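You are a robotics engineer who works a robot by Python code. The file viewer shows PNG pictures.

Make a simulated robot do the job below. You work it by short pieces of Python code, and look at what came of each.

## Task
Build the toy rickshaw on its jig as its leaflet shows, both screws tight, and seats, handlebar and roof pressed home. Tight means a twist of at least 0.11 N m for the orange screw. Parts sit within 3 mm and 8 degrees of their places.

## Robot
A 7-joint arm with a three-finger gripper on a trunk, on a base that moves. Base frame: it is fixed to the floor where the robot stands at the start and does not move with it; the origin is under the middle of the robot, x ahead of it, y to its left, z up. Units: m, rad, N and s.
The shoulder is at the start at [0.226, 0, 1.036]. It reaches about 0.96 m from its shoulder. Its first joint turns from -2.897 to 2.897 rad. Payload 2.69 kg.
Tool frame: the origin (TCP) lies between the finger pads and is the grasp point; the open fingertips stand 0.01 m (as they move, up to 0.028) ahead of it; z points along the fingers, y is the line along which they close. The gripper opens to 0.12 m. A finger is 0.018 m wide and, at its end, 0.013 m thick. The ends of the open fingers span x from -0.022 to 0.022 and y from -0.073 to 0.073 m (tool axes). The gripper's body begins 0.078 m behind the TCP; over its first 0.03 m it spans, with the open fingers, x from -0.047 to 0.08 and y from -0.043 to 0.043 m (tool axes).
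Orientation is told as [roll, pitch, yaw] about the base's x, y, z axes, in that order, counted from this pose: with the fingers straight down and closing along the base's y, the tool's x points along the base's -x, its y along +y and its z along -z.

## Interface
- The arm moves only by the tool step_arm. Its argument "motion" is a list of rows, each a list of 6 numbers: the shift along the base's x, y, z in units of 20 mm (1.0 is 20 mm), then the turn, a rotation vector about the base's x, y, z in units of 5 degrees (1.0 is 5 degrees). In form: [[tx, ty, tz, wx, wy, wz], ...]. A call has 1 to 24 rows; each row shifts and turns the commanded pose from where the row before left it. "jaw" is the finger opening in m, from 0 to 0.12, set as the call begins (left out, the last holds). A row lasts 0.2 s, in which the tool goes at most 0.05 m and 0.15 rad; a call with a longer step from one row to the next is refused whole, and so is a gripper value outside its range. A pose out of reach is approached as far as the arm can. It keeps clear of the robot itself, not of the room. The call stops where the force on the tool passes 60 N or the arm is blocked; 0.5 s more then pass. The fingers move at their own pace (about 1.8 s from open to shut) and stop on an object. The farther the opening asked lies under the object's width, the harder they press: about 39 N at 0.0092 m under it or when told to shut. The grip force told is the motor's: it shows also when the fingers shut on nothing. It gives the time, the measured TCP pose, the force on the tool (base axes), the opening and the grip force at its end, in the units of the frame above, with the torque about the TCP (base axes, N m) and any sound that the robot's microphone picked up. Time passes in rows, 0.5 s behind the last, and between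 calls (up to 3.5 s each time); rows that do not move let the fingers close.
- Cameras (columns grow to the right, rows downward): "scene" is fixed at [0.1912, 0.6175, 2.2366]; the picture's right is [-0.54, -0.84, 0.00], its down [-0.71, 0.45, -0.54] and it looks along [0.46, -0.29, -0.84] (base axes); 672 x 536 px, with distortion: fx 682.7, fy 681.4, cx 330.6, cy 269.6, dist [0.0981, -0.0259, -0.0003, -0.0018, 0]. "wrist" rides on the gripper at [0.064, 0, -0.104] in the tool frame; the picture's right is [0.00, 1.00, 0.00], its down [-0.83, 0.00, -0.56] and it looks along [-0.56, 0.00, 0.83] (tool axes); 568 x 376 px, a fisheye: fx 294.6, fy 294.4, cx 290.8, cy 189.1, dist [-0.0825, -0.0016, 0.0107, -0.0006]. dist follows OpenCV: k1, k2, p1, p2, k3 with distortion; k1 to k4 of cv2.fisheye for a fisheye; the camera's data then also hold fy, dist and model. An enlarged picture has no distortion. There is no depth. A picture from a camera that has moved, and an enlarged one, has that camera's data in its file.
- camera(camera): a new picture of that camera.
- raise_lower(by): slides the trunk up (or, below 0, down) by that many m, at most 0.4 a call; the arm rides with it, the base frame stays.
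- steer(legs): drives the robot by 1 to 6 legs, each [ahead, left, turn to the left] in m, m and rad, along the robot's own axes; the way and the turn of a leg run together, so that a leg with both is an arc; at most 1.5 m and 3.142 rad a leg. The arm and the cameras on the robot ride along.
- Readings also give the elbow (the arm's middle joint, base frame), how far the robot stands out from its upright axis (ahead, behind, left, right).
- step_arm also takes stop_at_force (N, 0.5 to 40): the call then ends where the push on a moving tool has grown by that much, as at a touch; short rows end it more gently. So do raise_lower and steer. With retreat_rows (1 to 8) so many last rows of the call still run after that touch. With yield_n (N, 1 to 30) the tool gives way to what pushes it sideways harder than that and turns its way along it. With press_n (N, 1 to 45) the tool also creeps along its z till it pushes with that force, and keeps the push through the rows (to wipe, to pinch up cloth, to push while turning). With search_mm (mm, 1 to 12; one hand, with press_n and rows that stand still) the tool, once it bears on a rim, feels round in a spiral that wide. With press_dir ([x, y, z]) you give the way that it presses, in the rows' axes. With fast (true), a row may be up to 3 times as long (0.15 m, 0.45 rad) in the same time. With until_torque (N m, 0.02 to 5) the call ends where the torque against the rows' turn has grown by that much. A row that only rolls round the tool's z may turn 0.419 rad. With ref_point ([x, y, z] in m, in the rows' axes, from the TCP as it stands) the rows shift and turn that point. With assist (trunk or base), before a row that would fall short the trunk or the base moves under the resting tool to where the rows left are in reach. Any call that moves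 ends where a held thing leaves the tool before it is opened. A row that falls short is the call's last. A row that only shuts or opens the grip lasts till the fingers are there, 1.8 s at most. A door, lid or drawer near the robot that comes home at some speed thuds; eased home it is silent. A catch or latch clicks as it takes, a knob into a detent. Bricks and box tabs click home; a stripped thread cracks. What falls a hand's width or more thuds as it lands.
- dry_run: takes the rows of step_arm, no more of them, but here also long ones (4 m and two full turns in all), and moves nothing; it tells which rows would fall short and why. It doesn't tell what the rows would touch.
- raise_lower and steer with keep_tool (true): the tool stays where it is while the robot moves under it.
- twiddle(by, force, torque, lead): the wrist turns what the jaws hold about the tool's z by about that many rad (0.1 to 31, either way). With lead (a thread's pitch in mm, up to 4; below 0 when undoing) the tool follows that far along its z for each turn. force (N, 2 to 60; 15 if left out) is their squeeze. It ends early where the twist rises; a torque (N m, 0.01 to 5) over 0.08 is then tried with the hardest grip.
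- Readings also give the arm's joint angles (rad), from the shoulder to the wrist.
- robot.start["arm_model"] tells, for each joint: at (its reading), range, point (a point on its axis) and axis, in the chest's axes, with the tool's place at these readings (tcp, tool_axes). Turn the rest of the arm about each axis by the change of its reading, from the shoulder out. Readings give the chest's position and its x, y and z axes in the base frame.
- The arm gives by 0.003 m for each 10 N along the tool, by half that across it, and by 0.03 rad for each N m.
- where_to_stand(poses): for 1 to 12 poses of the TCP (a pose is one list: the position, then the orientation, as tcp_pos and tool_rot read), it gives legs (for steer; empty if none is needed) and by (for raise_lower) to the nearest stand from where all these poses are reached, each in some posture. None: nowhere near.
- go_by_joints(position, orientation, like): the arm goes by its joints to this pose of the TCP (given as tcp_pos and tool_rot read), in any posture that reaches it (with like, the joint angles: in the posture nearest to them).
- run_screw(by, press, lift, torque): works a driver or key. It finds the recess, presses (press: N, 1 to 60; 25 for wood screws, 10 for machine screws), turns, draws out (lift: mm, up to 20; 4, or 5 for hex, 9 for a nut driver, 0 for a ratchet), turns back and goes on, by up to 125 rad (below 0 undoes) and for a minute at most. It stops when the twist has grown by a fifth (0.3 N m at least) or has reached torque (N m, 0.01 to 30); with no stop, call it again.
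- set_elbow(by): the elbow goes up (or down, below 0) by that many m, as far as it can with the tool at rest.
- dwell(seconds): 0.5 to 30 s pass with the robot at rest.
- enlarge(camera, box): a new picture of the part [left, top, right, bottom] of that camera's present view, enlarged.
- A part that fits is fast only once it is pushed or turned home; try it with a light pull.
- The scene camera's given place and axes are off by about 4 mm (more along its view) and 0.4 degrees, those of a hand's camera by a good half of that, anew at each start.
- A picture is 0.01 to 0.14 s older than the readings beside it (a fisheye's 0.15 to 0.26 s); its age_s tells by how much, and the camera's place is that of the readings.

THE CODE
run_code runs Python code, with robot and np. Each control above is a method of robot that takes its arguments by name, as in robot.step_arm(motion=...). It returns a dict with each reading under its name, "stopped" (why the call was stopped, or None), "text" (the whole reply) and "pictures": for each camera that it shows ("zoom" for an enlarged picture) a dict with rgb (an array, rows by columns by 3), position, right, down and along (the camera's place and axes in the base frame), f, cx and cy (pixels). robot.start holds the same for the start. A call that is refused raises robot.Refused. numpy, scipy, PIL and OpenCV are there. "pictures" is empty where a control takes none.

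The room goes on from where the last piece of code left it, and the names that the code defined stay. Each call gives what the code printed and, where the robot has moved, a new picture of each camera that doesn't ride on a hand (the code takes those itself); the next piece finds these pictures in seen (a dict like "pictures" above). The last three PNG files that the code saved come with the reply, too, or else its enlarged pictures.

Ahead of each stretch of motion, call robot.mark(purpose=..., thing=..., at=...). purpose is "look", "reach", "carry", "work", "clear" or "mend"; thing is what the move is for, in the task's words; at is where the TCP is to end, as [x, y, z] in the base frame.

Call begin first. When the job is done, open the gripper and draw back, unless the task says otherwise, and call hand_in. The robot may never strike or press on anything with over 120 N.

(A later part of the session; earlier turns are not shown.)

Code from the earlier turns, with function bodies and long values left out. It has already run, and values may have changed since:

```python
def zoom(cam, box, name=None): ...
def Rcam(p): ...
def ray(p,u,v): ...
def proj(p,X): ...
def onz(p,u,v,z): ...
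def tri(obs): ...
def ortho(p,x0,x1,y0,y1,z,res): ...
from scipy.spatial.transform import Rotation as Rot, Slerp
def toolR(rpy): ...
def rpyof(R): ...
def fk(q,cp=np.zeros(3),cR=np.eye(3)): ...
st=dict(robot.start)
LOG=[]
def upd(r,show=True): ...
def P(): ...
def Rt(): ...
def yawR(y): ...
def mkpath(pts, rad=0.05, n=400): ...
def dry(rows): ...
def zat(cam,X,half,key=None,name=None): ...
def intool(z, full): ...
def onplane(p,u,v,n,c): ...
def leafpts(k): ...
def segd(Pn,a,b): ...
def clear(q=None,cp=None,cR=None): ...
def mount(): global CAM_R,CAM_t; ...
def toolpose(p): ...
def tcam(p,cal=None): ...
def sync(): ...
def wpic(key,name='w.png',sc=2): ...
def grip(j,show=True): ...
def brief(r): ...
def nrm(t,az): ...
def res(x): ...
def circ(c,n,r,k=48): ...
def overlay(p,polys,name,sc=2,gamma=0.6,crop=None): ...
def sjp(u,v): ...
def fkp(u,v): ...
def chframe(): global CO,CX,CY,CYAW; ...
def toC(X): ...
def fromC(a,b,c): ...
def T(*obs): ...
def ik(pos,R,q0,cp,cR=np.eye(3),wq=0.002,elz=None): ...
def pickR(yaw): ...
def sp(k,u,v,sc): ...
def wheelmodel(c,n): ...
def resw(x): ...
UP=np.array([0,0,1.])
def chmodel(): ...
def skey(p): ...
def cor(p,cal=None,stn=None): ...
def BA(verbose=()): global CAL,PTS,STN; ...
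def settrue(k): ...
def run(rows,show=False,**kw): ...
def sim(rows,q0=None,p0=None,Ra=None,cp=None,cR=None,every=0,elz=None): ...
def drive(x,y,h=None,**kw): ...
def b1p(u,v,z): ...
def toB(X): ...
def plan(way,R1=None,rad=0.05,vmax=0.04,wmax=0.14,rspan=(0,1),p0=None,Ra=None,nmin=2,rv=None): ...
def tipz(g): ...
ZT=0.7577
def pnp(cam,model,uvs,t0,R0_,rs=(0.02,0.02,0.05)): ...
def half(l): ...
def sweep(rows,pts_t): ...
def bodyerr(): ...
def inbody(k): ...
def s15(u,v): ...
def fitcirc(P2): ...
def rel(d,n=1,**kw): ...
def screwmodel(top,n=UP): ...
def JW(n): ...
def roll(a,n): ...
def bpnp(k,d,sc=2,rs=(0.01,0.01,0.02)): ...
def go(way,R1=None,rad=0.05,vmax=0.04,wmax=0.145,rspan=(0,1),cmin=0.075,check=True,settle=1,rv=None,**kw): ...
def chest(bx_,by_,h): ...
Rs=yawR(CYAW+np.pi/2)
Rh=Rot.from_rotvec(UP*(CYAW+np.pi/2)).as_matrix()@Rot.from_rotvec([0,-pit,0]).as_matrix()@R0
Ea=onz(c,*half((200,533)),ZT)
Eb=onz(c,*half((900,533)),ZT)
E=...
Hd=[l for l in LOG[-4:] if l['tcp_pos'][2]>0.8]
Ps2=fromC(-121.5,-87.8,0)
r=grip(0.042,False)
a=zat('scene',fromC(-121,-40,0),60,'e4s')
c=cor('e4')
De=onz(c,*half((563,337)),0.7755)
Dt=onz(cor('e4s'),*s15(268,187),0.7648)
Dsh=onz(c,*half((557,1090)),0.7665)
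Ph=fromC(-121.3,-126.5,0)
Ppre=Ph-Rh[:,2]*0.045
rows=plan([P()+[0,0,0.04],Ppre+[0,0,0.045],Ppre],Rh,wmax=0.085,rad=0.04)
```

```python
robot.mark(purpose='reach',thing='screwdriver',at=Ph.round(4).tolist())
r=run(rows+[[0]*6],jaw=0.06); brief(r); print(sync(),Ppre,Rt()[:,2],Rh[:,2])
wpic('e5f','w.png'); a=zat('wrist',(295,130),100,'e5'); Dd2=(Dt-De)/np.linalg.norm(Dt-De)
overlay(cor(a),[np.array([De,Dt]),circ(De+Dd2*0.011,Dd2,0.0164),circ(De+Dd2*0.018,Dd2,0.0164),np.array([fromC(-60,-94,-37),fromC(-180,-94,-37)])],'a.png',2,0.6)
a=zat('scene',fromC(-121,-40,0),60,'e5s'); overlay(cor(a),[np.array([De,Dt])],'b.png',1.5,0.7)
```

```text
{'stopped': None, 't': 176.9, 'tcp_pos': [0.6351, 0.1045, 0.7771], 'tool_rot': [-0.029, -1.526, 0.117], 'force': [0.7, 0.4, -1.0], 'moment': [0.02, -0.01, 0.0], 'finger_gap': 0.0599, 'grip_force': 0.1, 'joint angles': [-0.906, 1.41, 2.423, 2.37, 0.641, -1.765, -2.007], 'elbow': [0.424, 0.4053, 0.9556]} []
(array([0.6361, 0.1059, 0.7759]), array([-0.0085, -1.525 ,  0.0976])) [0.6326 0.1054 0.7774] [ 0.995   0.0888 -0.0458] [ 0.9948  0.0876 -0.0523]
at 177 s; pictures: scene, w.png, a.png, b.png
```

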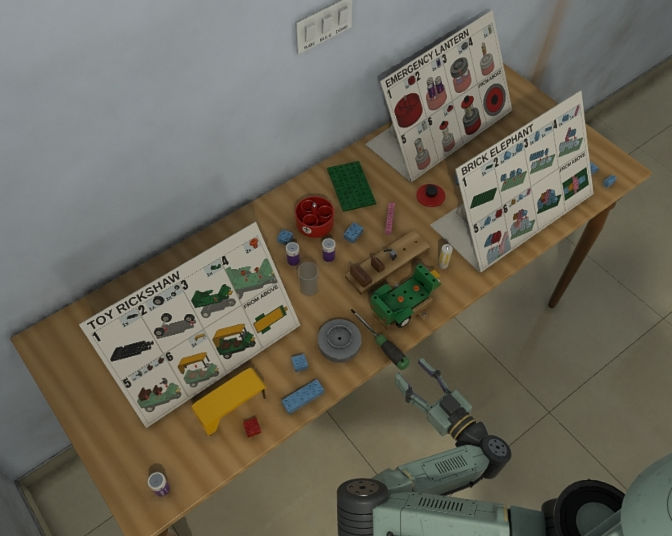

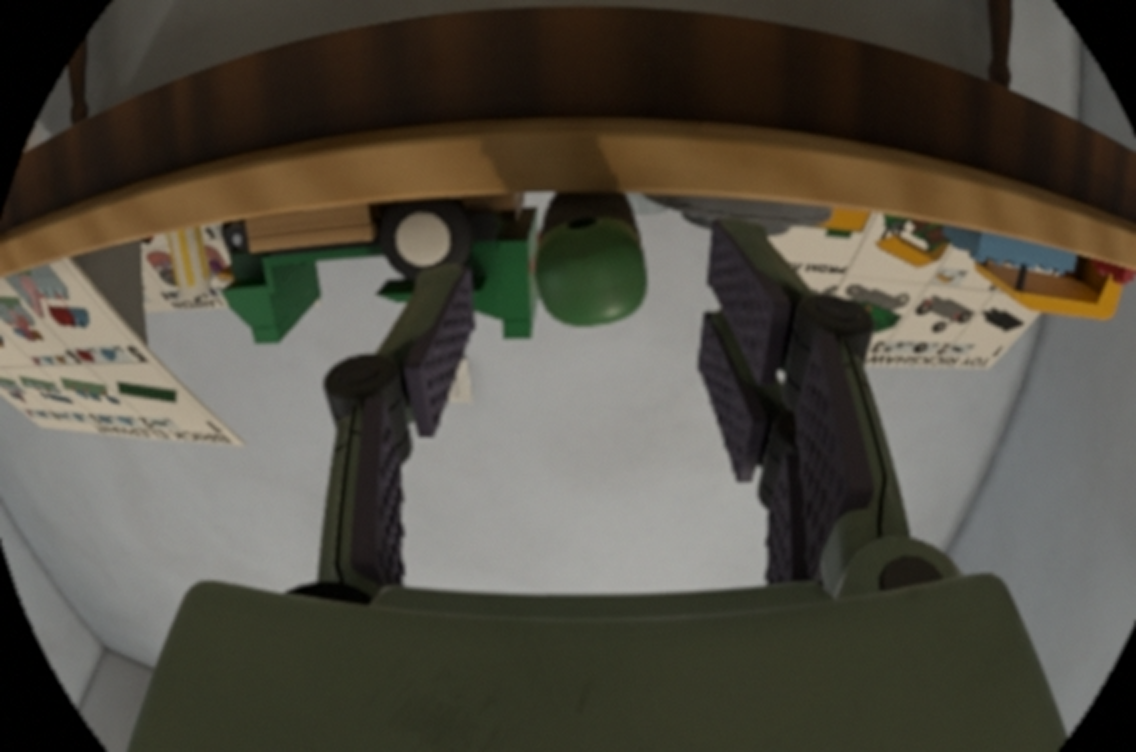

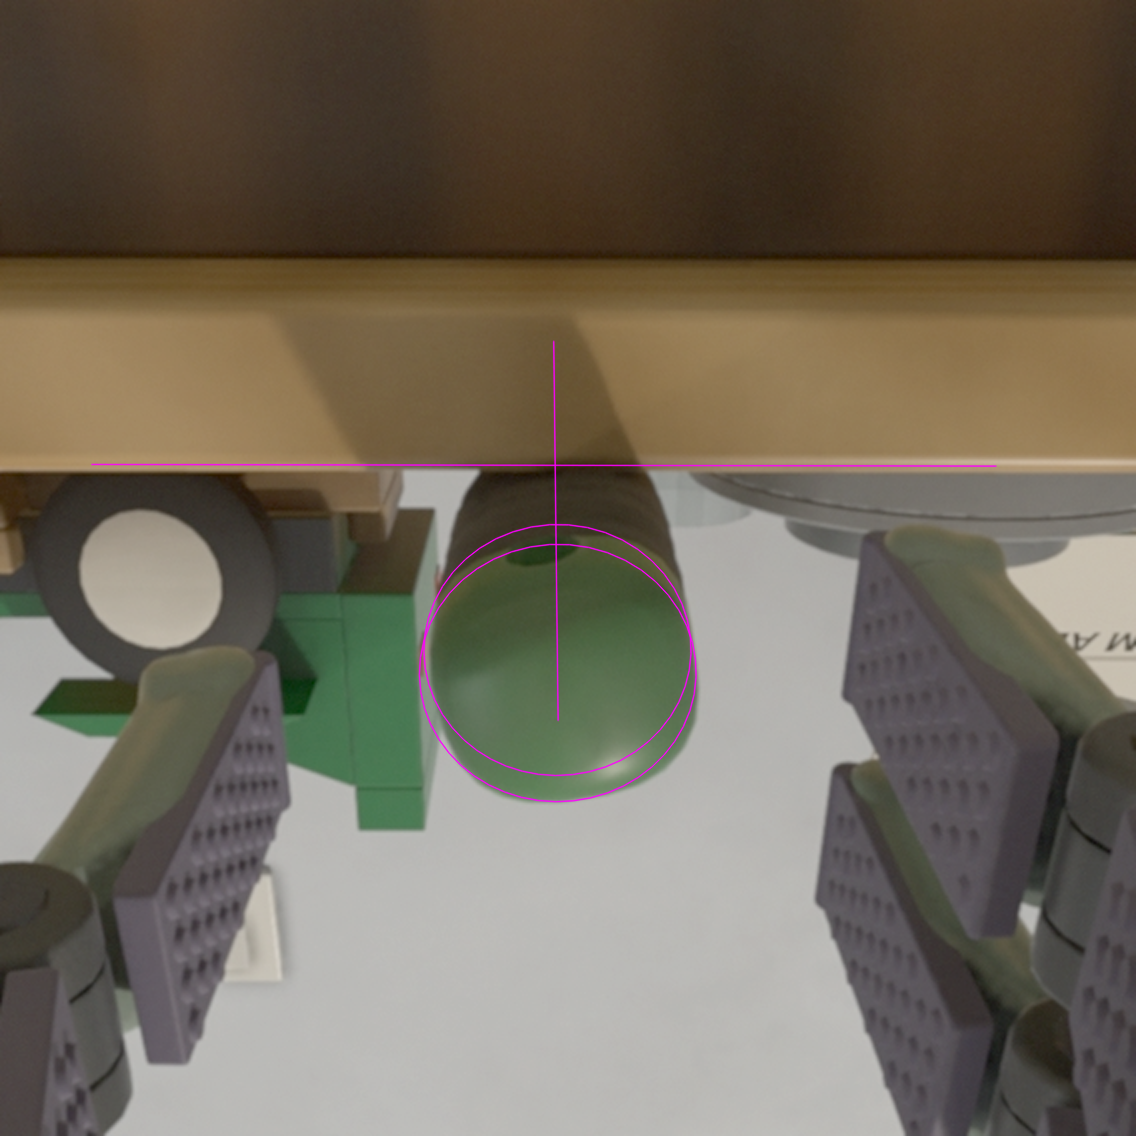

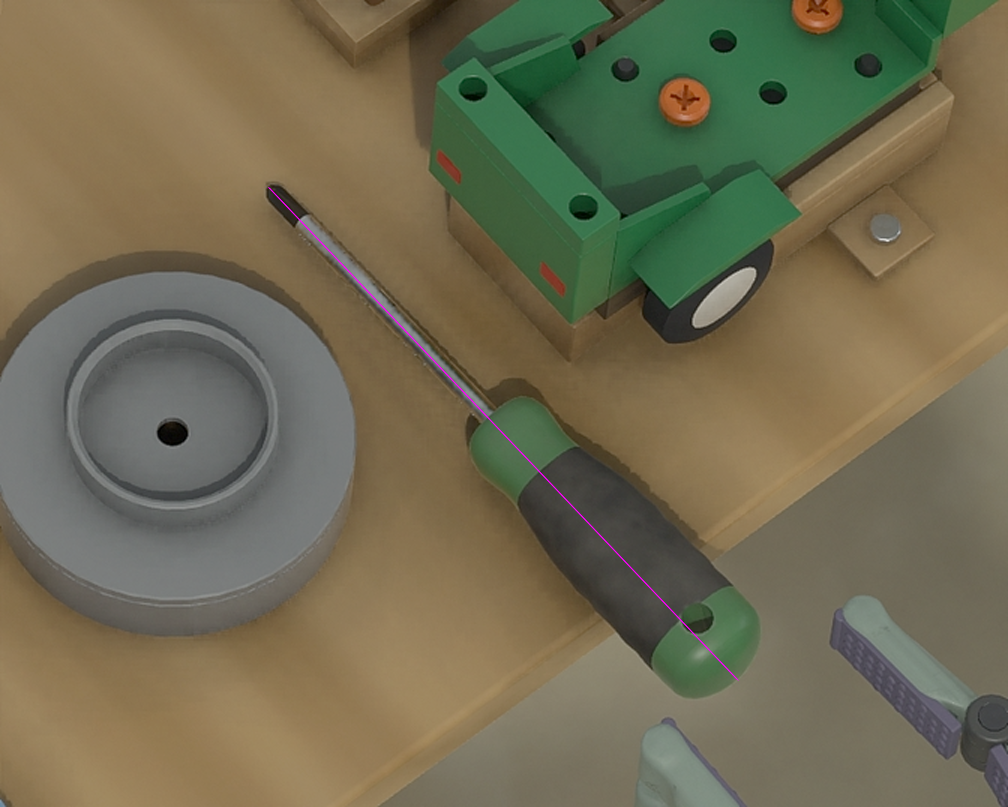

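```python
Ph=fromC(-121.6,-126.5,0); Ph[2]=0.7758
r=go([Ph],Rh,vmax=0.012,stop_at_force=3,jaw=0.046); print(toC(P()),P(),Rt()[:,2])
a=zat('wrist',(295,160),100,'e6')
overlay(tcam(a),[circ([0.0006,0,z],UP,0.0164) for z in(0.0,0.007)],'a.png',1.5,0.6)
a=zat('scene',fromC(-121,-100,0),40,'e6s'); overlay(cor(a),[np.array([De,Dt]),np.array([P()-Rt()[:,2]*0.03,P()+Rt()[:,2]*0.029])],'b.png',1.5,0.7)
```

```text
4 [0.6773 0.1096 0.7758] [-0.9   1.44  2.35  2.28  0.57 -1.66 -2.03] 0.0 elb [0.43 0.4  0.97] {'rick': 0.271, 'ele': 0.343, 'lan': 0.574}
rows 5 emax 0.0 cmin 0.271
{'stopped': None, 't': 179.1, 'tcp_pos': [0.6754, 0.1079, 0.7746], 'tool_rot': [-0.053, -1.514, 0.143], 'force': [-0.5, 0.1, 0.0], 'moment': [-0.01, -0.04, 0.0], 'finger_gap': 0.0459, 'grip_force': 0.1, 'joint angles': [-0.951, 1.381, 2.327, 2.288, 0.6, -1.623, -1.97], 'elbow': [0.4115, 0.4122, 0.9447]} []
[-119.8065 -128.569   -21.2101] [0.6754 0.1077 0.7732] [ 0.9944  0.0877 -0.0583]
at 179 s; pictures: scene, a.png, b.png
```

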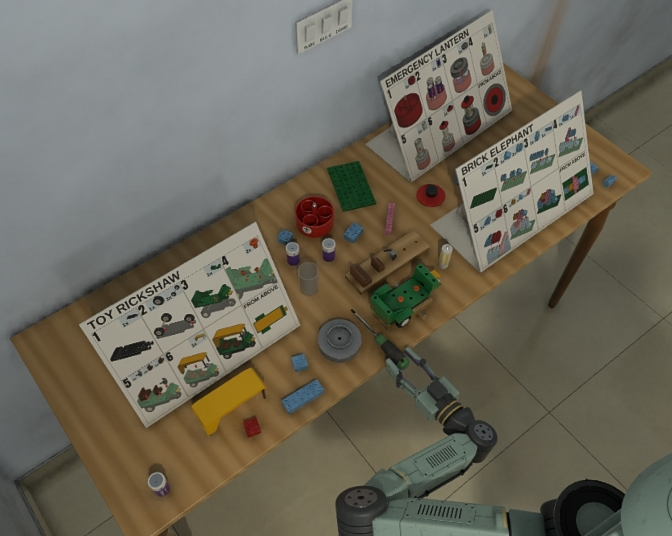

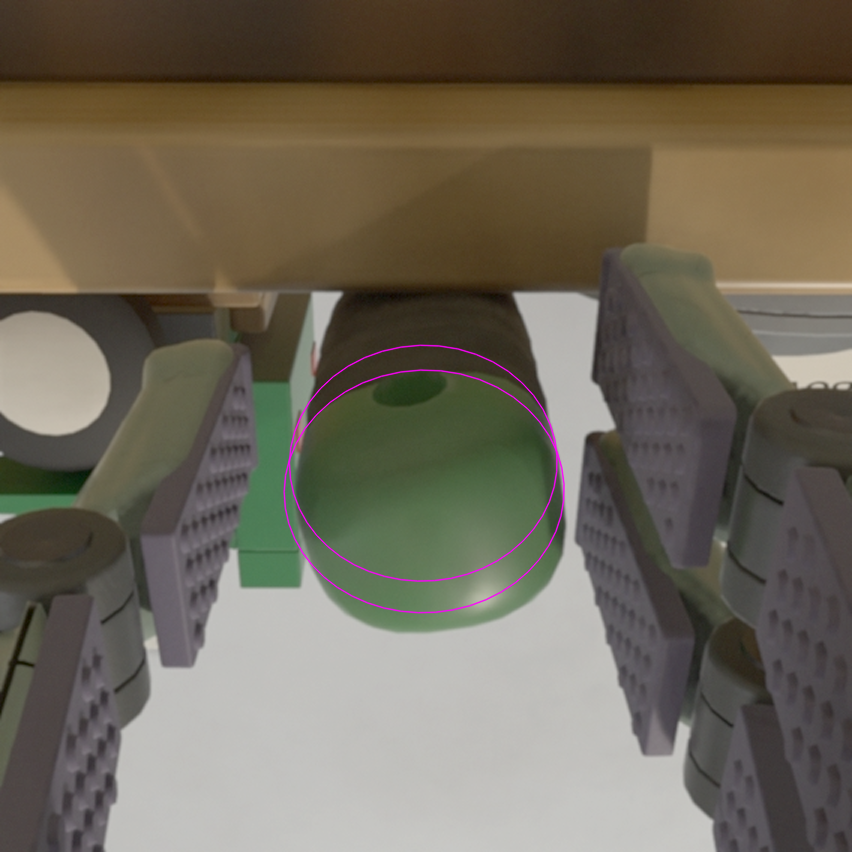

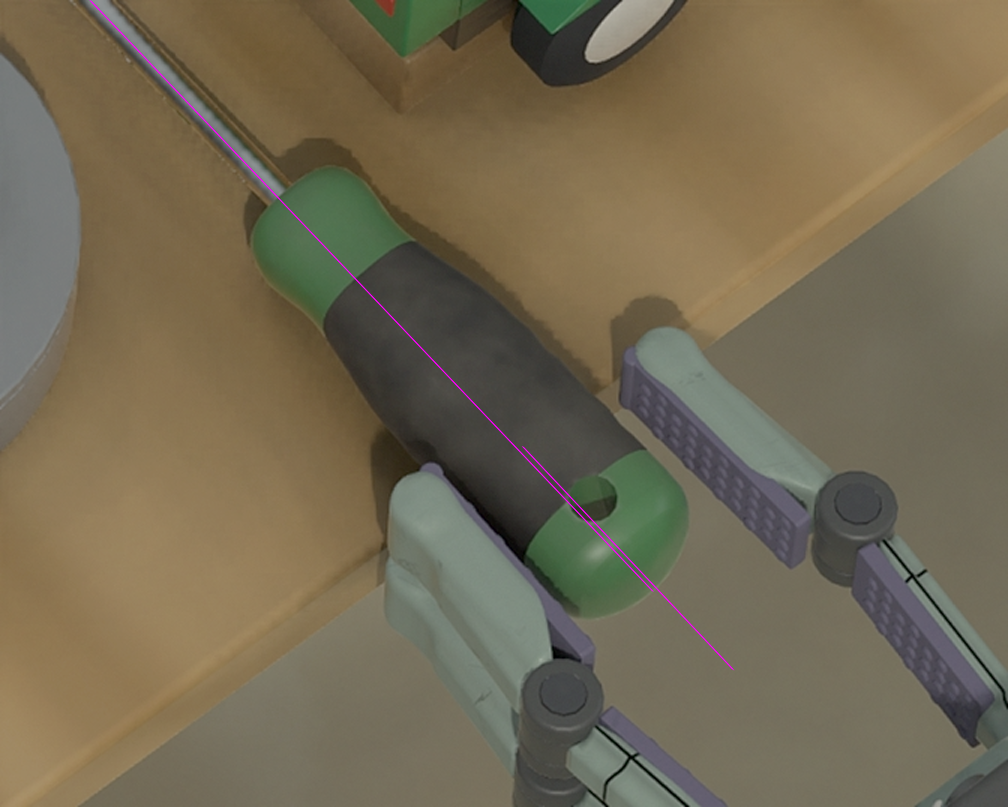

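```python
d=CY*0.002-CX*0.0009+UP*0.003
r=upd(robot.step_arm(motion=[list(d/0.02)+[0,0,0],[0]*6]),False); brief(r); sync(); print(toC(P()))
a=zat('wrist',(295,160),100,'e7'); overlay(tcam(a),[circ([0.0006,0,z],UP,0.0164) for z in(0.0,0.007)],'a.png',1.5,0.6)
```

```text
{'stopped': None, 't': 179.5, 'tcp_pos': [0.6786, 0.1106, 0.778], 'tool_rot': [-0.056, -1.513, 0.145], 'force': [-0.8, 0.4, -0.2], 'moment': [0.0, -0.04, -0.01], 'finger_gap': 0.0459, 'grip_force': 0.1, 'joint angles': [-0.955, 1.389, 2.314, 2.29, 0.59, -1.614, -1.969], 'elbow': [0.4111, 0.41, 0.949]} []
[-121.9343 -124.0908  -16.4353]
at 180 s; pictures: scene, a.png
```

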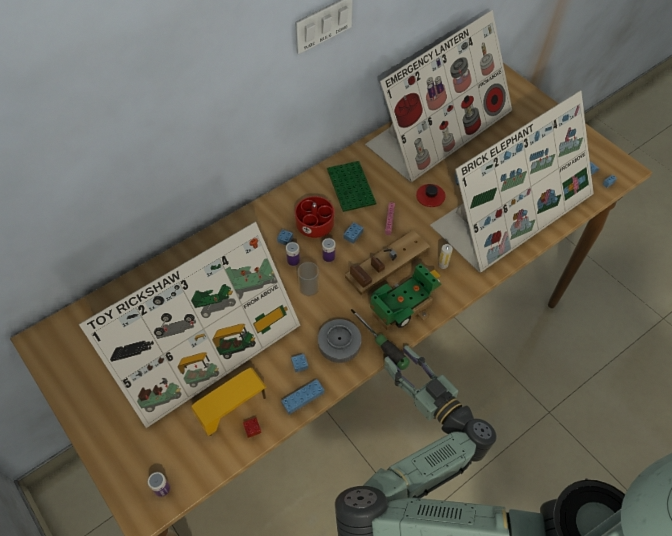

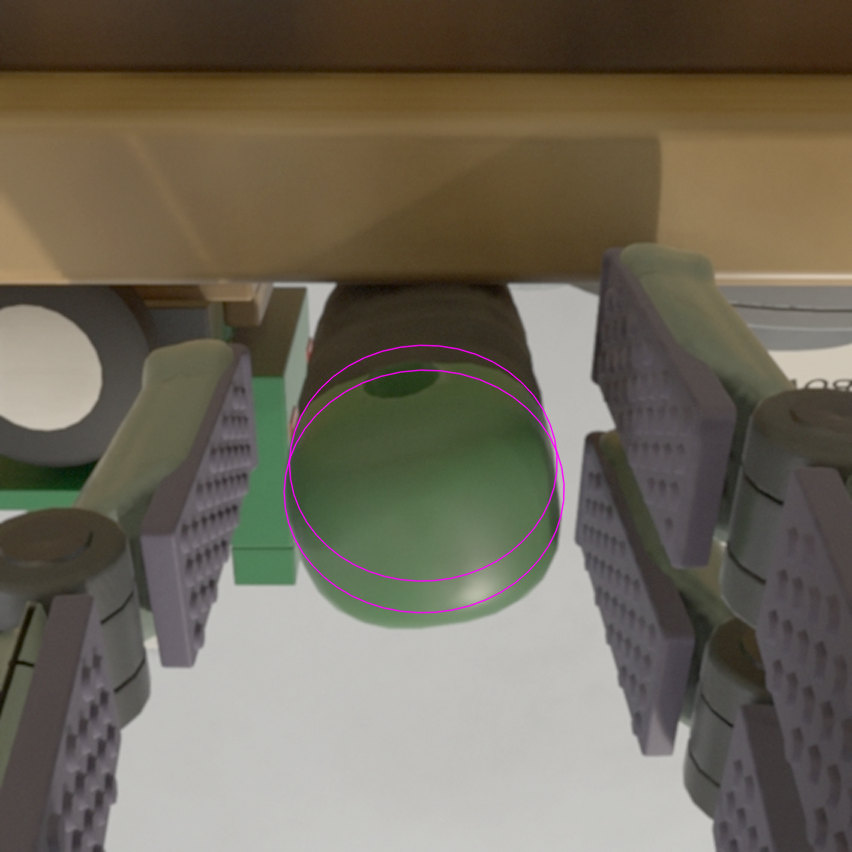

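```python
r=grip(0.0,False); brief(r); sync()
a=zat('wrist',(295,160),100,'e8'); overlay(tcam(a),[circ([0.0006,0,z],UP,0.0164) for z in(0.0,0.007)],'a.png',1.5,0.6)
a=zat('scene',fromC(-121,-40,0),60,'e8s'); overlay(cor(a),[np.array([De,Dt])],'b.png',1.5,0.7)
tipt=np.array([0,0,0.193]); Pr=JW([-25.5,0,7.7])+[0,0,0.193+0.03]
def tippath(rows):
    p=P();R=Rt();o=[]
    for r_ in np.array(rows):
        p=p+r_[:3]*0.02; R=Rot.from_rotvec(r_[3:]*np.radians(5)).as_matrix()@R; o.append(toC(p+R@tipt))
    print(np.round(o).astype(int).tolist())
rows=plan([P()+[0.0,0,0.16],[0.76,0.06,1.075],Pr+[0,0,0.045],Pr],Rs,rad=0.06,wmax=0.1,vmax=0.03,rspan=(0.05,0.85)); sim(rows,every=3); tippath(rows); dry(rows);
```

```text
{'stopped': None, 't': 180.5, 'tcp_pos': [0.6785, 0.1106, 0.778], 'tool_rot': [-0.055, -1.514, 0.142], 'force': [-0.2, 0.4, 0.5], 'moment': [-0.02, -0.02, -0.02], 'finger_gap': 0.0327, 'grip_force': 36.6, 'joint angles': [-0.956, 1.389, 2.314, 2.292, 0.592, -1.614, -1.969], 'elbow': [0.4111, 0.41, 0.949]} ['mean force: [0.1, -0.03, 0.04]']
0 [0.6796 0.1102 0.7833] [-0.96  1.4   2.3   2.3   0.58 -1.61 -1.96] 0.0 elb [0.41 0.41 0.95] {'rick': 0.269, 'ele': 0.343, 'lan': 0.573}
3 [0.6796 0.1102 0.8319] [-1.01  1.51  2.1   2.45  0.23 -1.55 -1.85] 0.0 elb [0.4  0.43 1.  ] {'rick': 0.278, 'ele': 0.349, 'lan': 0.577}
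6 [0.6803 0.1098 0.8967] [-1.07  1.65  1.68  2.49 -0.47 -1.46 -1.66] 0.0 elb [0.39 0.44 1.06] {'rick': 0.302, 'ele': 0.36, 'lan': 0.588}
9 [0.6947 0.1008 0.9589] [-1.01  1.74  1.37  2.28 -1.09 -1.47 -1.41] 0.0 elb [0.4  0.42 1.11] {'rick': 0.323, 'ele': 0.358, 'lan': 0.59}
12 [0.724  0.0825 1.0136] [-0.84  1.82  1.25  1.89 -1.48 -1.62 -1.17] 0.0 elb [0.44 0.38 1.14] {'rick': 0.335, 'ele': 0.341, 'lan': 0.579}
15 [0.7593 0.0601 1.0628] [-0.58  1.89  1.25  1.38 -1.7  -1.84 -0.95] 0.0 elb [0.49 0.3  1.16] {'rick': 0.343, 'ele': 0.317, 'lan': 0.563}
18 [0.8068 0.0284 1.0624] [-0.28  1.9   1.35  0.87 -1.69 -1.95 -0.74] 0.0 elb [0.52 0.2  1.16] {'rick': 0.333, 'ele': 0.267, 'lan': 0.512}
21 [0.8114 0.0252 1.0309] [-0.3   1.85  1.36  0.92 -1.68 -1.9  -0.76] 0.0 elb [0.52 0.21 1.15] {'rick': 0.321, 'ele': 0.256, 'lan': 0.493}
rows 22 emax 0.0 cmin 0.256
[[-123, 68, -22], [-123, 68, -11], [-123, 67, -9], [-123, 64, -6], [-122, 59, -3], [-122, 52, 1], [-122, 44, 6], [-120, 36, 11], [-116, 29, 17], [-112, 22, 24], [-105, 16, 30], [-98, 10, 38], [-91, 3, 46], [-83, -5, 56], [-75, -12, 67], [-65, -18, 78], [-53, -22, 86], [-40, -18, 87], [-29, -5, 75], [-26, -1, 60], [-26, 0, 49], [-26, 0, 43]]
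every row is in reach
at 181 s; pictures: scene, a.png, b.png
```

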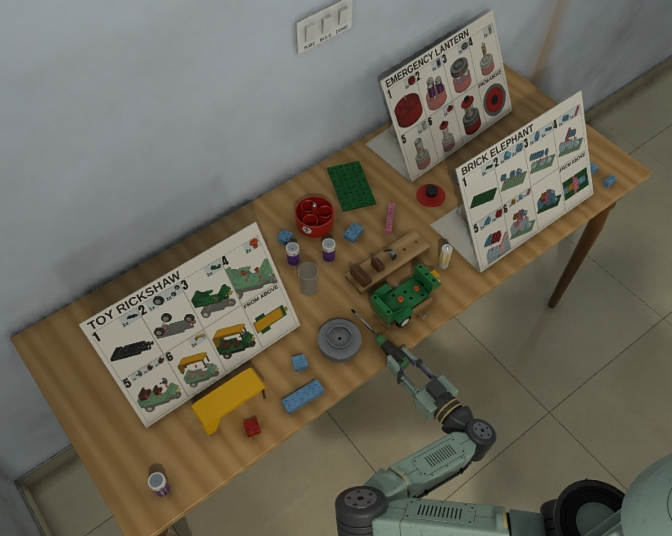

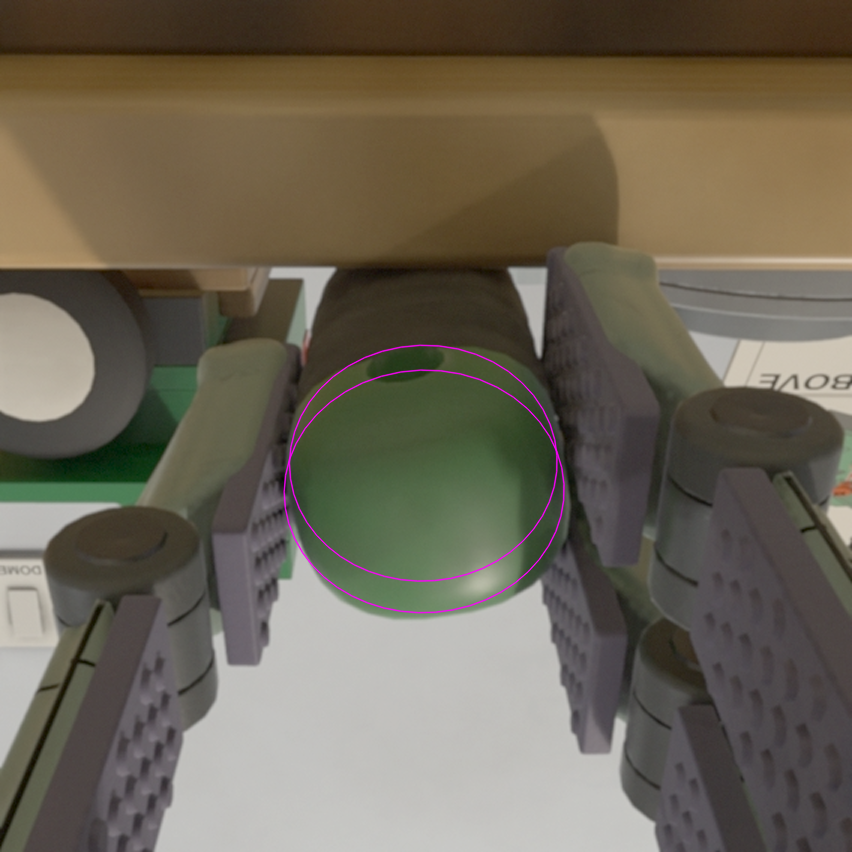

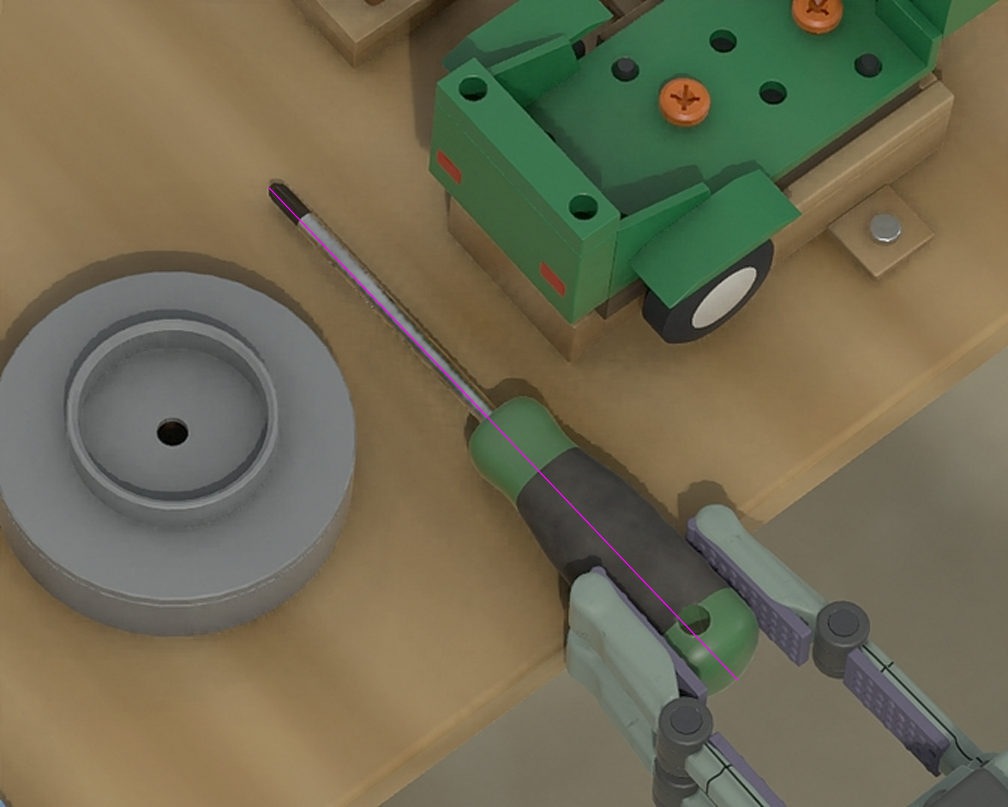

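```python
rows=plan([P()+[0.0,0,0.05],[0.74,0.105,1.02],[0.795,0.04,1.065],Pr],Rs,rad=0.05,wmax=0.1,vmax=0.03,rspan=(0.1,0.97)); sim(rows,every=3); tippath(rows); r=robot.dry_run(motion=rows); print(r['text'])
```

```text
0 [0.6796 0.1102 0.7833] [-0.96  1.4   2.3   2.3   0.58 -1.61 -1.96] 0.0 elb [0.41 0.41 0.95] {'rick': 0.269, 'ele': 0.343, 'lan': 0.573}
3 [0.6839 0.1099 0.8317] [-0.99  1.48  2.15  2.41  0.36 -1.58 -1.88] 0.0 elb [0.41 0.43 0.99] {'rick': 0.275, 'ele': 0.347, 'lan': 0.573}
6 [0.7005 0.1084 0.8942] [-1.04  1.63  1.75  2.45 -0.32 -1.45 -1.69] 0.0 elb [0.4  0.43 1.05] {'rick': 0.286, 'ele': 0.35, 'lan': 0.571}
9 [0.7199 0.1067 0.956 ] [-1.01  1.74  1.43  2.26 -0.97 -1.41 -1.43] 0.0 elb [0.4  0.42 1.11] {'rick': 0.3, 'ele': 0.352, 'lan': 0.574}
12 [0.7437 0.0967 1.0147] [-0.87  1.82  1.27  1.9  -1.41 -1.55 -1.15] 0.0 elb [0.44 0.39 1.14] {'rick': 0.313, 'ele': 0.345, 'lan': 0.574}
15 [0.7799 0.0581 1.0502] [-0.58  1.88  1.29  1.4  -1.63 -1.75 -0.95] 0.0 elb [0.49 0.3  1.16] {'rick': 0.325, 'ele': 0.303, 'lan': 0.542}
18 [0.8092 0.0272 1.0354] [-0.31  1.86  1.37  0.92 -1.69 -1.91 -0.76] 0.0 elb [0.52 0.21 1.15] {'rick': 0.322, 'ele': 0.26, 'lan': 0.498}
19 [0.8114 0.0252 1.0309] [-0.3   1.86  1.37  0.92 -1.69 -1.9  -0.76] 0.0 elb [0.52 0.21 1.15] {'rick': 0.321, 'ele': 0.256, 'lan': 0.493}
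rows 20 emax 0.0 cmin 0.256
[[-123, 68, -22], [-123, 69, -11], [-122, 70, 5], [-122, 71, 11], [-121, 72, 13], [-120, 72, 16], [-119, 72, 19], [-118, 69, 22], [-116, 65, 27], [-115, 59, 33], [-114, 52, 40], [-110, 45, 48], [-103, 38, 55], [-92, 32, 61], [-78, 25, 66], [-61, 18, 69], [-44, 12, 66], [-33, 2, 56], [-28, -2, 48], [-26, 0, 43]]
every row is in reach
at 181 s; pictures: scene
```

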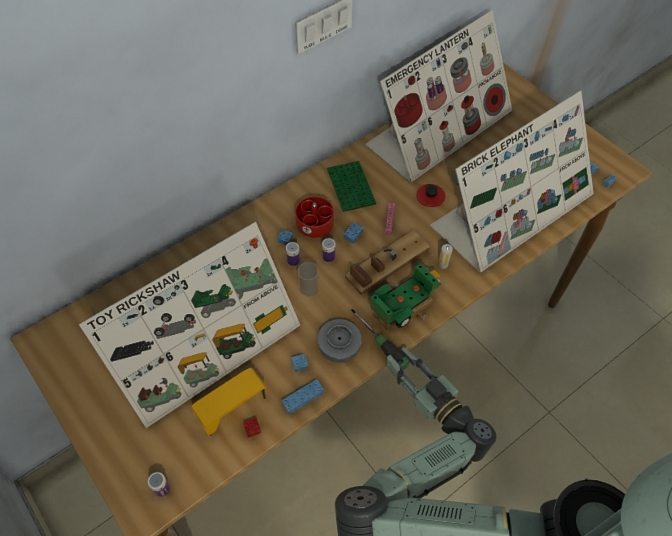

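```python
rows=plan([P()+[0.0,0,0.05],[0.745,0.112,1.06],[0.80,0.035,1.085],Pr],Rs,rad=0.05,wmax=0.1,vmax=0.03,rspan=(0.1,0.95)); sim(rows); tippath(rows); r=robot.dry_run(motion=rows); print(r['text'])
assert 'every row is in reach' in r['text'] and len(rows)<=24
robot.mark(purpose='carry',thing='screwdriver',at=(Pr-[0,0,0.024]).round(4).tolist())
r=run(rows+[[0]*6]*min(2,24-len(rows))); brief(r); print(sync(),Pr)
wpic('k1f','w.png'); a=zat('wrist',JW([-25.5,0,15]),45,'k1'); overlay(cor(a),[JW([-25.5,0,7.7])[None],(P()+Rt()@tipt)[None]],'a.png',1.5,0.6)
a=zat('scene',JW([-10,0,20]),45,'k1s'); overlay(cor(a),[JW([-25.5,0,7.7])[None],(P()+Rt()@tipt)[None]],'b.png',1.5,0.7)
```

```text
20 [0.8114 0.0252 1.0309] [-0.3   1.86  1.38  0.92 -1.69 -1.9  -0.76] 0.0 elb [0.52 0.21 1.15] {'rick': 0.321, 'ele': 0.256, 'lan': 0.493}
rows 21 emax 0.0 cmin 0.256
[[-123, 69, -22], [-123, 69, -10], [-122, 70, 7], [-122, 72, 17], [-122, 73, 21], [-122, 74, 25], [-121, 73, 30], [-121, 71, 35], [-120, 67, 41], [-120, 62, 49], [-119, 55, 57], [-119, 47, 67], [-116, 39, 78], [-106, 33, 87], [-91, 27, 92], [-72, 20, 94], [-53, 14, 89], [-37, 6, 75], [-30, -4, 60], [-27, -1, 49], [-26, 0, 43]]
every row is in reach
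{'stopped': None, 't': 185.2, 'tcp_pos': [0.81, 0.0264, 1.0321], 'tool_rot': [-0.003, -0.006, 0.087], 'force': [0.2, -0.5, -0.5], 'moment': [-0.03, -0.01, 0.02], 'finger_gap': 0.0327, 'grip_force': 39.7, 'joint angles': [-0.318, 1.873, 1.401, 0.939, -1.724, -1.874, -0.768], 'elbow': [0.522, 0.2168, 1.1518]} ['mean force: [-0.02, 0.1, -1.55]']
(array([0.8113, 0.026 , 1.0313]), array([-0.0052, -0.0042,  0.0867])) [0.8114 0.0252 1.0309]
at 185 s; pictures: scene, w.png, a.png, b.png
```

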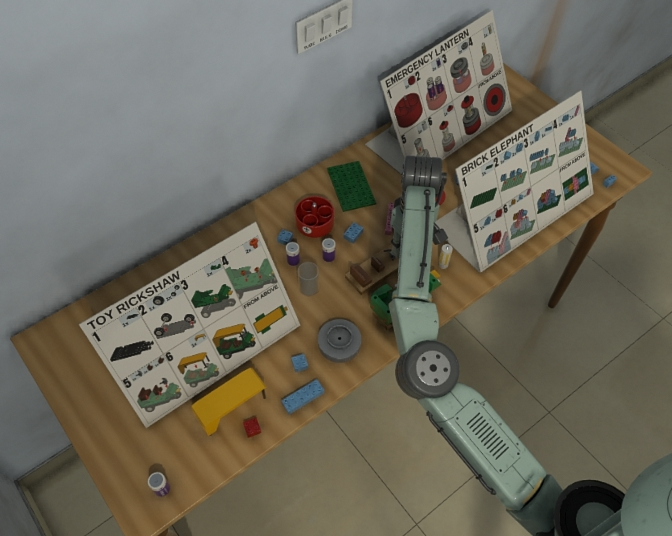

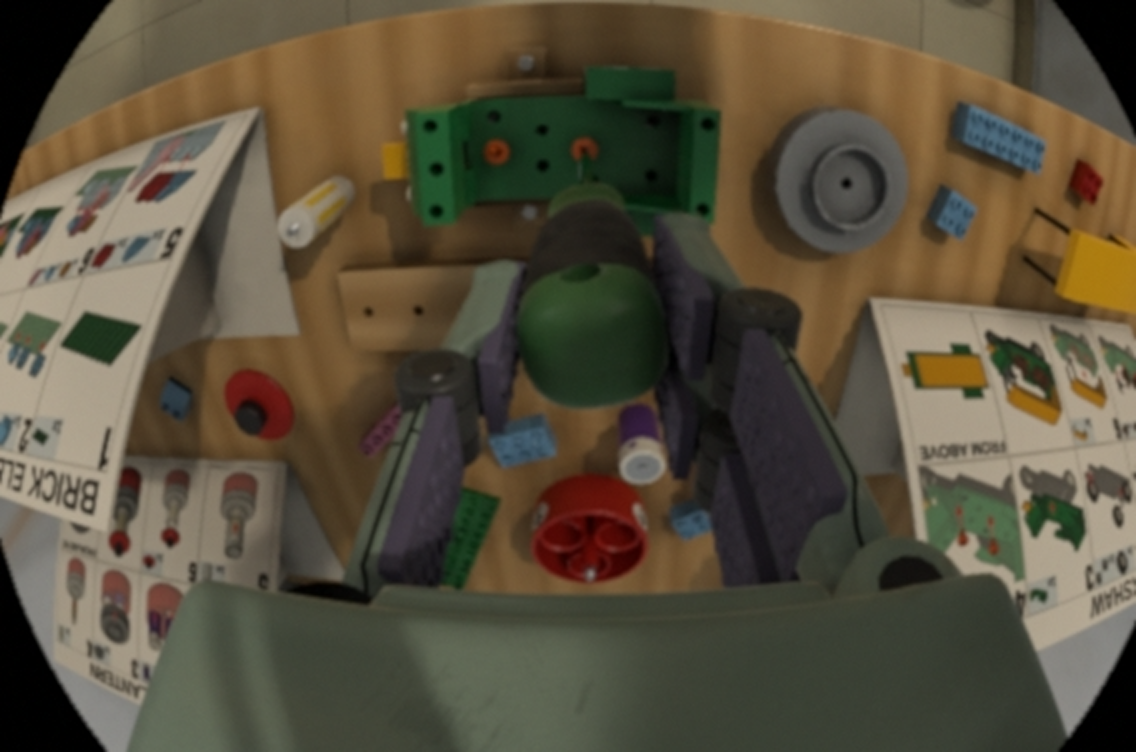

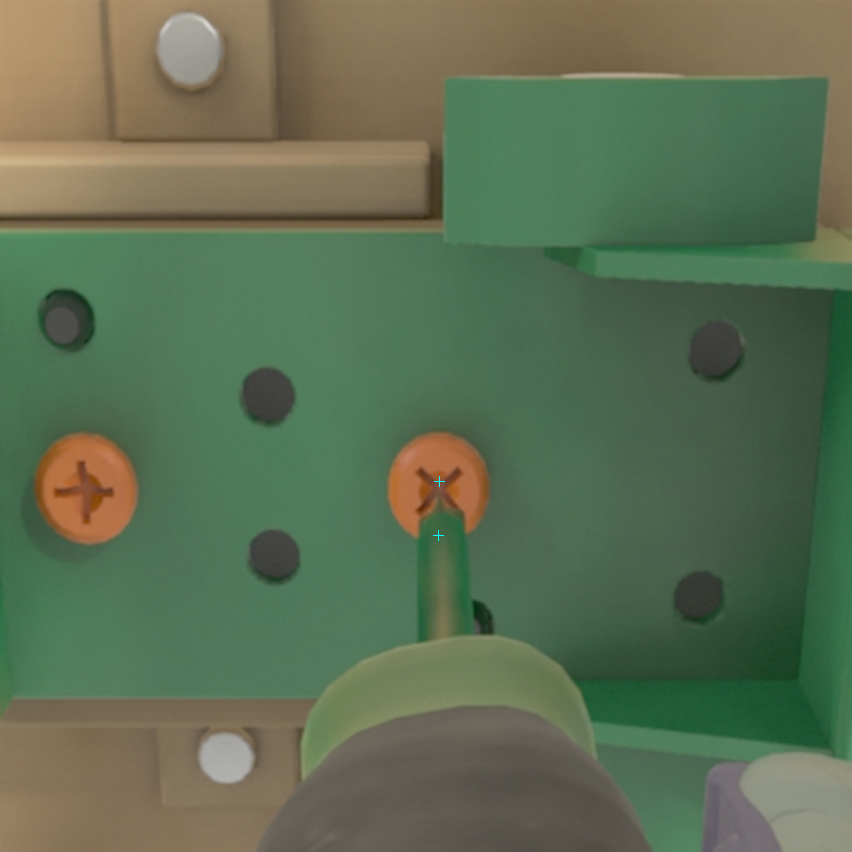

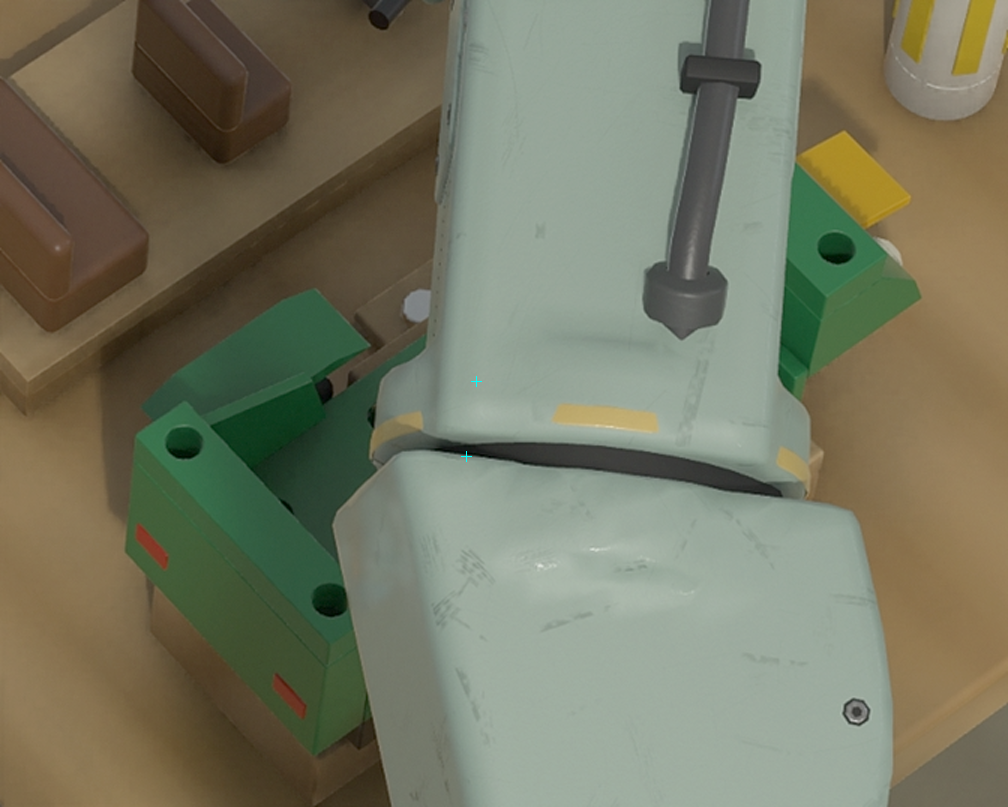

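```python
a=zat('wrist',JW([-25.5,2,15]),16,'k1t'); tc=tcam(a)
overlay(tc,[],'a.png',1.5,0.6)
overlay(tc,[circ([0.0027,0.0004,0.188],UP,0.0028),np.array([[0.0027,0.0004,0.193]]),circ([0.0027,0.0004,0.178],UP,0.0028),circ([0.0022,0.0004,0.080],UP,0.0128)],'b.png',1.5,0.6)
overlay(cor('d0tip'),[],'c.png',6,0.5,crop=(45,285,165,355))
```

```text
at 185 s; pictures: a.png, b.png, c.png
```

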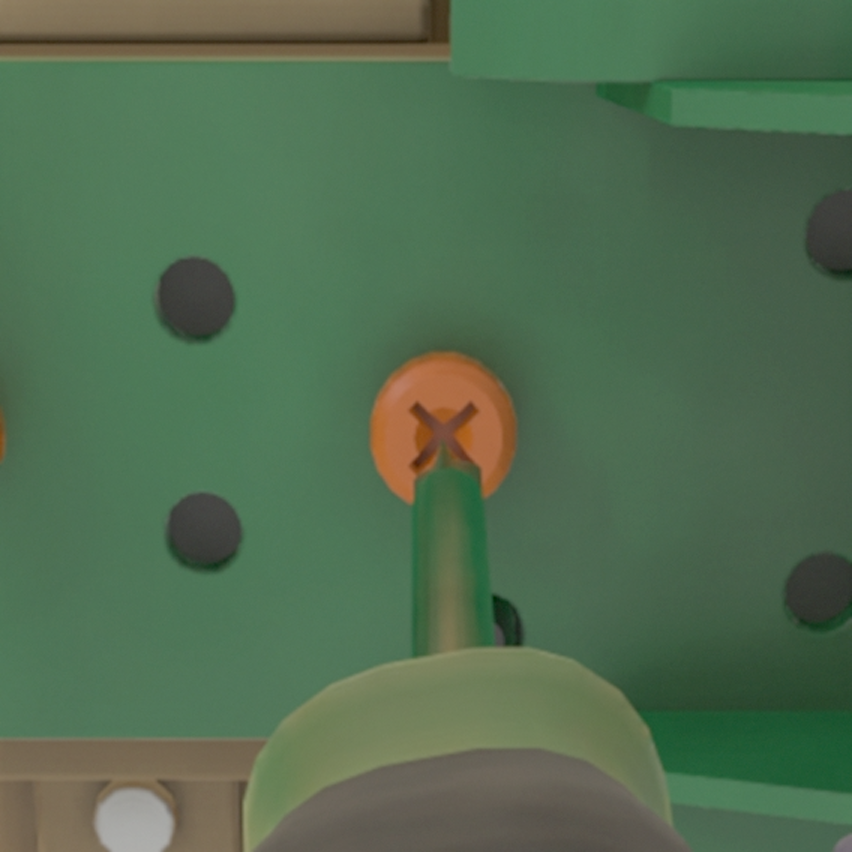

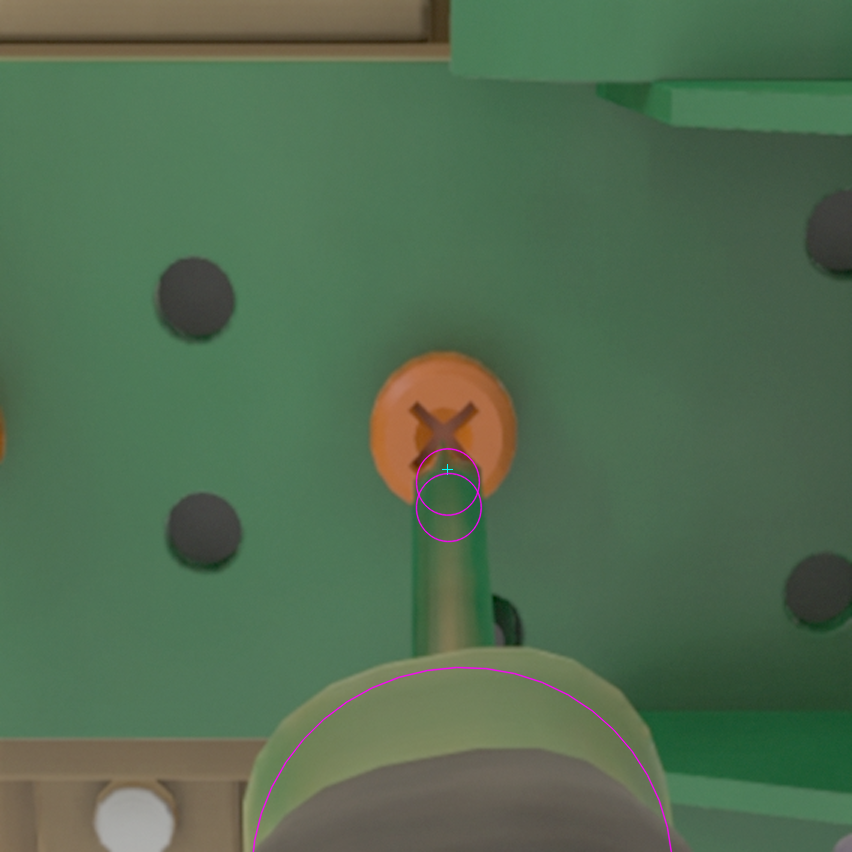

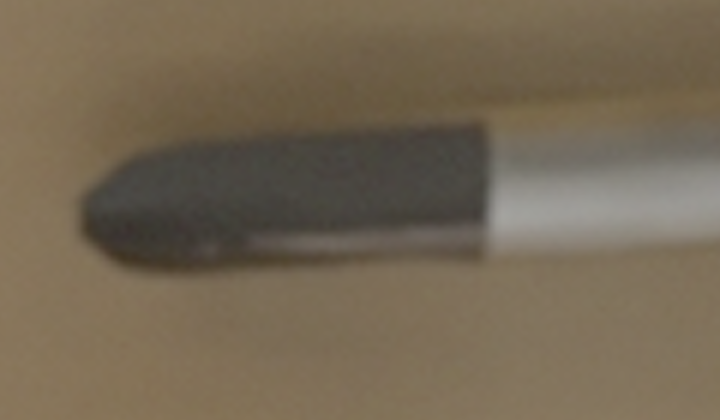

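```python
tipt=np.array([0.003,0.0003,0.193])
Sx=onz(cor('k1t'),*s15(444,435),JW([-25.5,0,7.7])[2]); print(Sx-JW([-25.5,0,7.7]))
Pk=Sx+UP*0.0065-Rs@tipt
r=go([Pk],Rs,vmax=0.01,settle=2,stop_at_force=4); print(P(),Pk,st['tool_rot'])
a=zat('wrist',JW([-25.5,0,8]),16,'k2t'); tc=tcam(a)
overlay(tc,[circ(tipt+[0,0,0.0085],UP,0.0074),(tipt+[0,0,0.0065])[None]],'a.png',1.5,0.6)
```

```text
[0.0012 0.0001 0.    ]
3 [0.8156 0.0253 1.0074] [-0.31  1.84  1.42  0.95 -1.71 -1.85 -0.77] 0.0 elb [0.53 0.21 1.14] {'rick': 0.31, 'ele': 0.25, 'lan': 0.48}
rows 4 emax 0.0 cmin 0.25
{'stopped': None, 't': 187.1, 'tcp_pos': [0.8148, 0.0254, 1.007], 'tool_rot': [-0.002, 0.001, 0.087], 'force': [0.1, 0.3, -0.9], 'moment': [0.03, 0.0, 0.01], 'finger_gap': 0.0327, 'grip_force': 39.2, 'joint angles': [-0.321, 1.85, 1.438, 0.958, -1.731, -1.84, -0.773], 'elbow': [0.5242, 0.2186, 1.1394]} ['mean force: [0.37, -0.05, -0.94]']
[0.8142 0.0247 1.0063] [0.8156 0.0253 1.0074] [0.0023 0.0025 0.087 ]
at 187 s; pictures: scene, a.png
```

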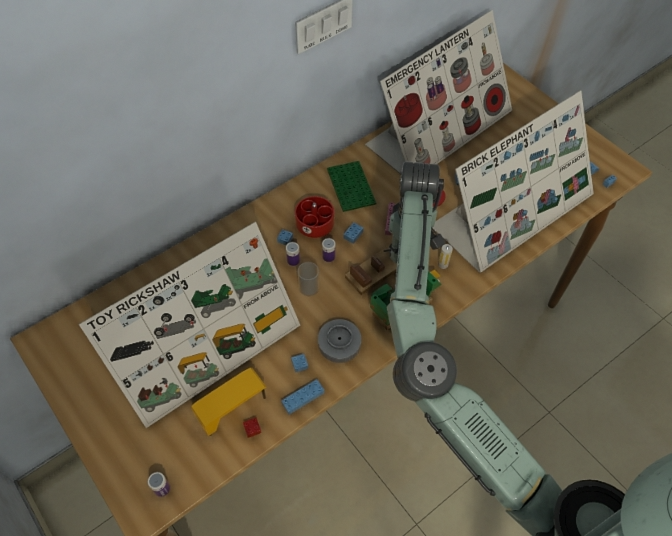

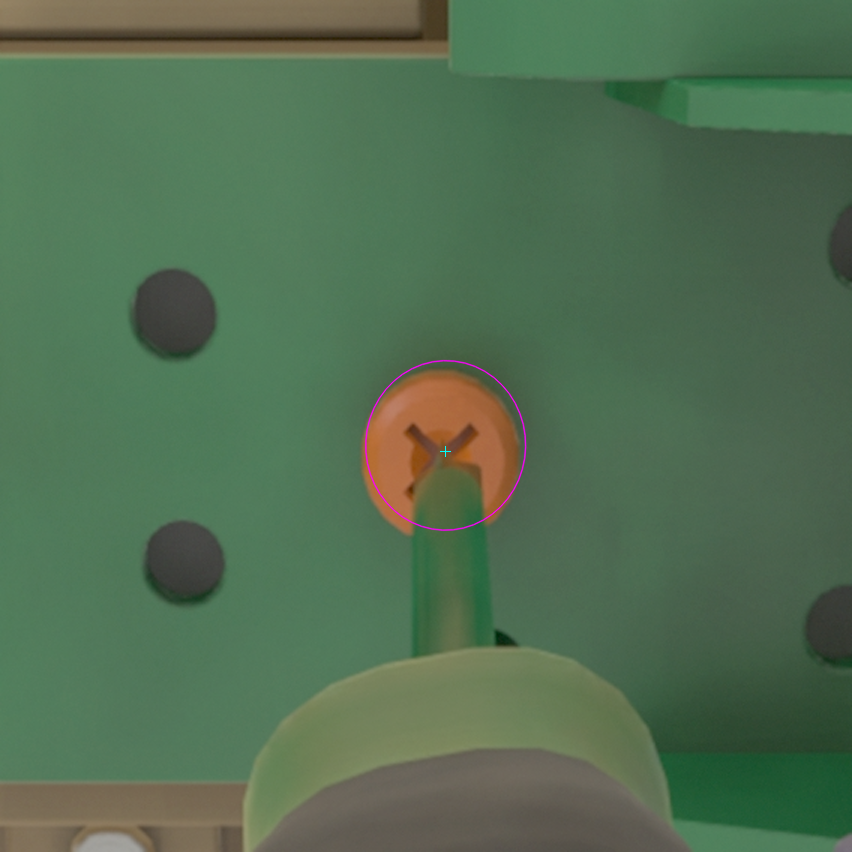

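```python
robot.mark(purpose='work',thing='rear screw',at=(P()-[0,0,0.01]).round(4).tolist())
r=upd(robot.run_screw(by=20,press=10,lift=4,torque=0.16)); sync()
a=zat('wrist',JW([-15,0,8]),35,'k3'); overlay(cor(a),[JW([-25.5,0,5])[None]],'a.png',1.5,0.6)
```

```text
t: 241.1
tcp_pos: [0.8122, 0.0258, 1.0001]
tool_rot: [-0.001, -0.021, -2.915]
force: [-0.1, -0.5, 0.0]
moment: [-0.01, 0.02, -0.02]
finger_gap: 0.0327
grip_force: 38.5
joint angles: [-0.3, 1.742, 1.246, 0.958, -1.543, -1.946, 2.222]
elbow: [0.5326, 0.2152, 1.1117]
trunk travel left (down, up): [-0.615, -0.002]
robot x, y, heading: [-0.0399, 0.1481, -0.005]
stands out: [0.943, 0.306, 0.306, 0.306]
chest position: [0.0862, 0.1451, 1.0362]
chest axes: [[1.0, -0.0083, -0.0001], [0.0083, 1.0, 0.0], [0.0001, 0.0, 1.0]]
stops so far: 1
turned: 12.881
at 241 s; pictures: scene, a.png
```

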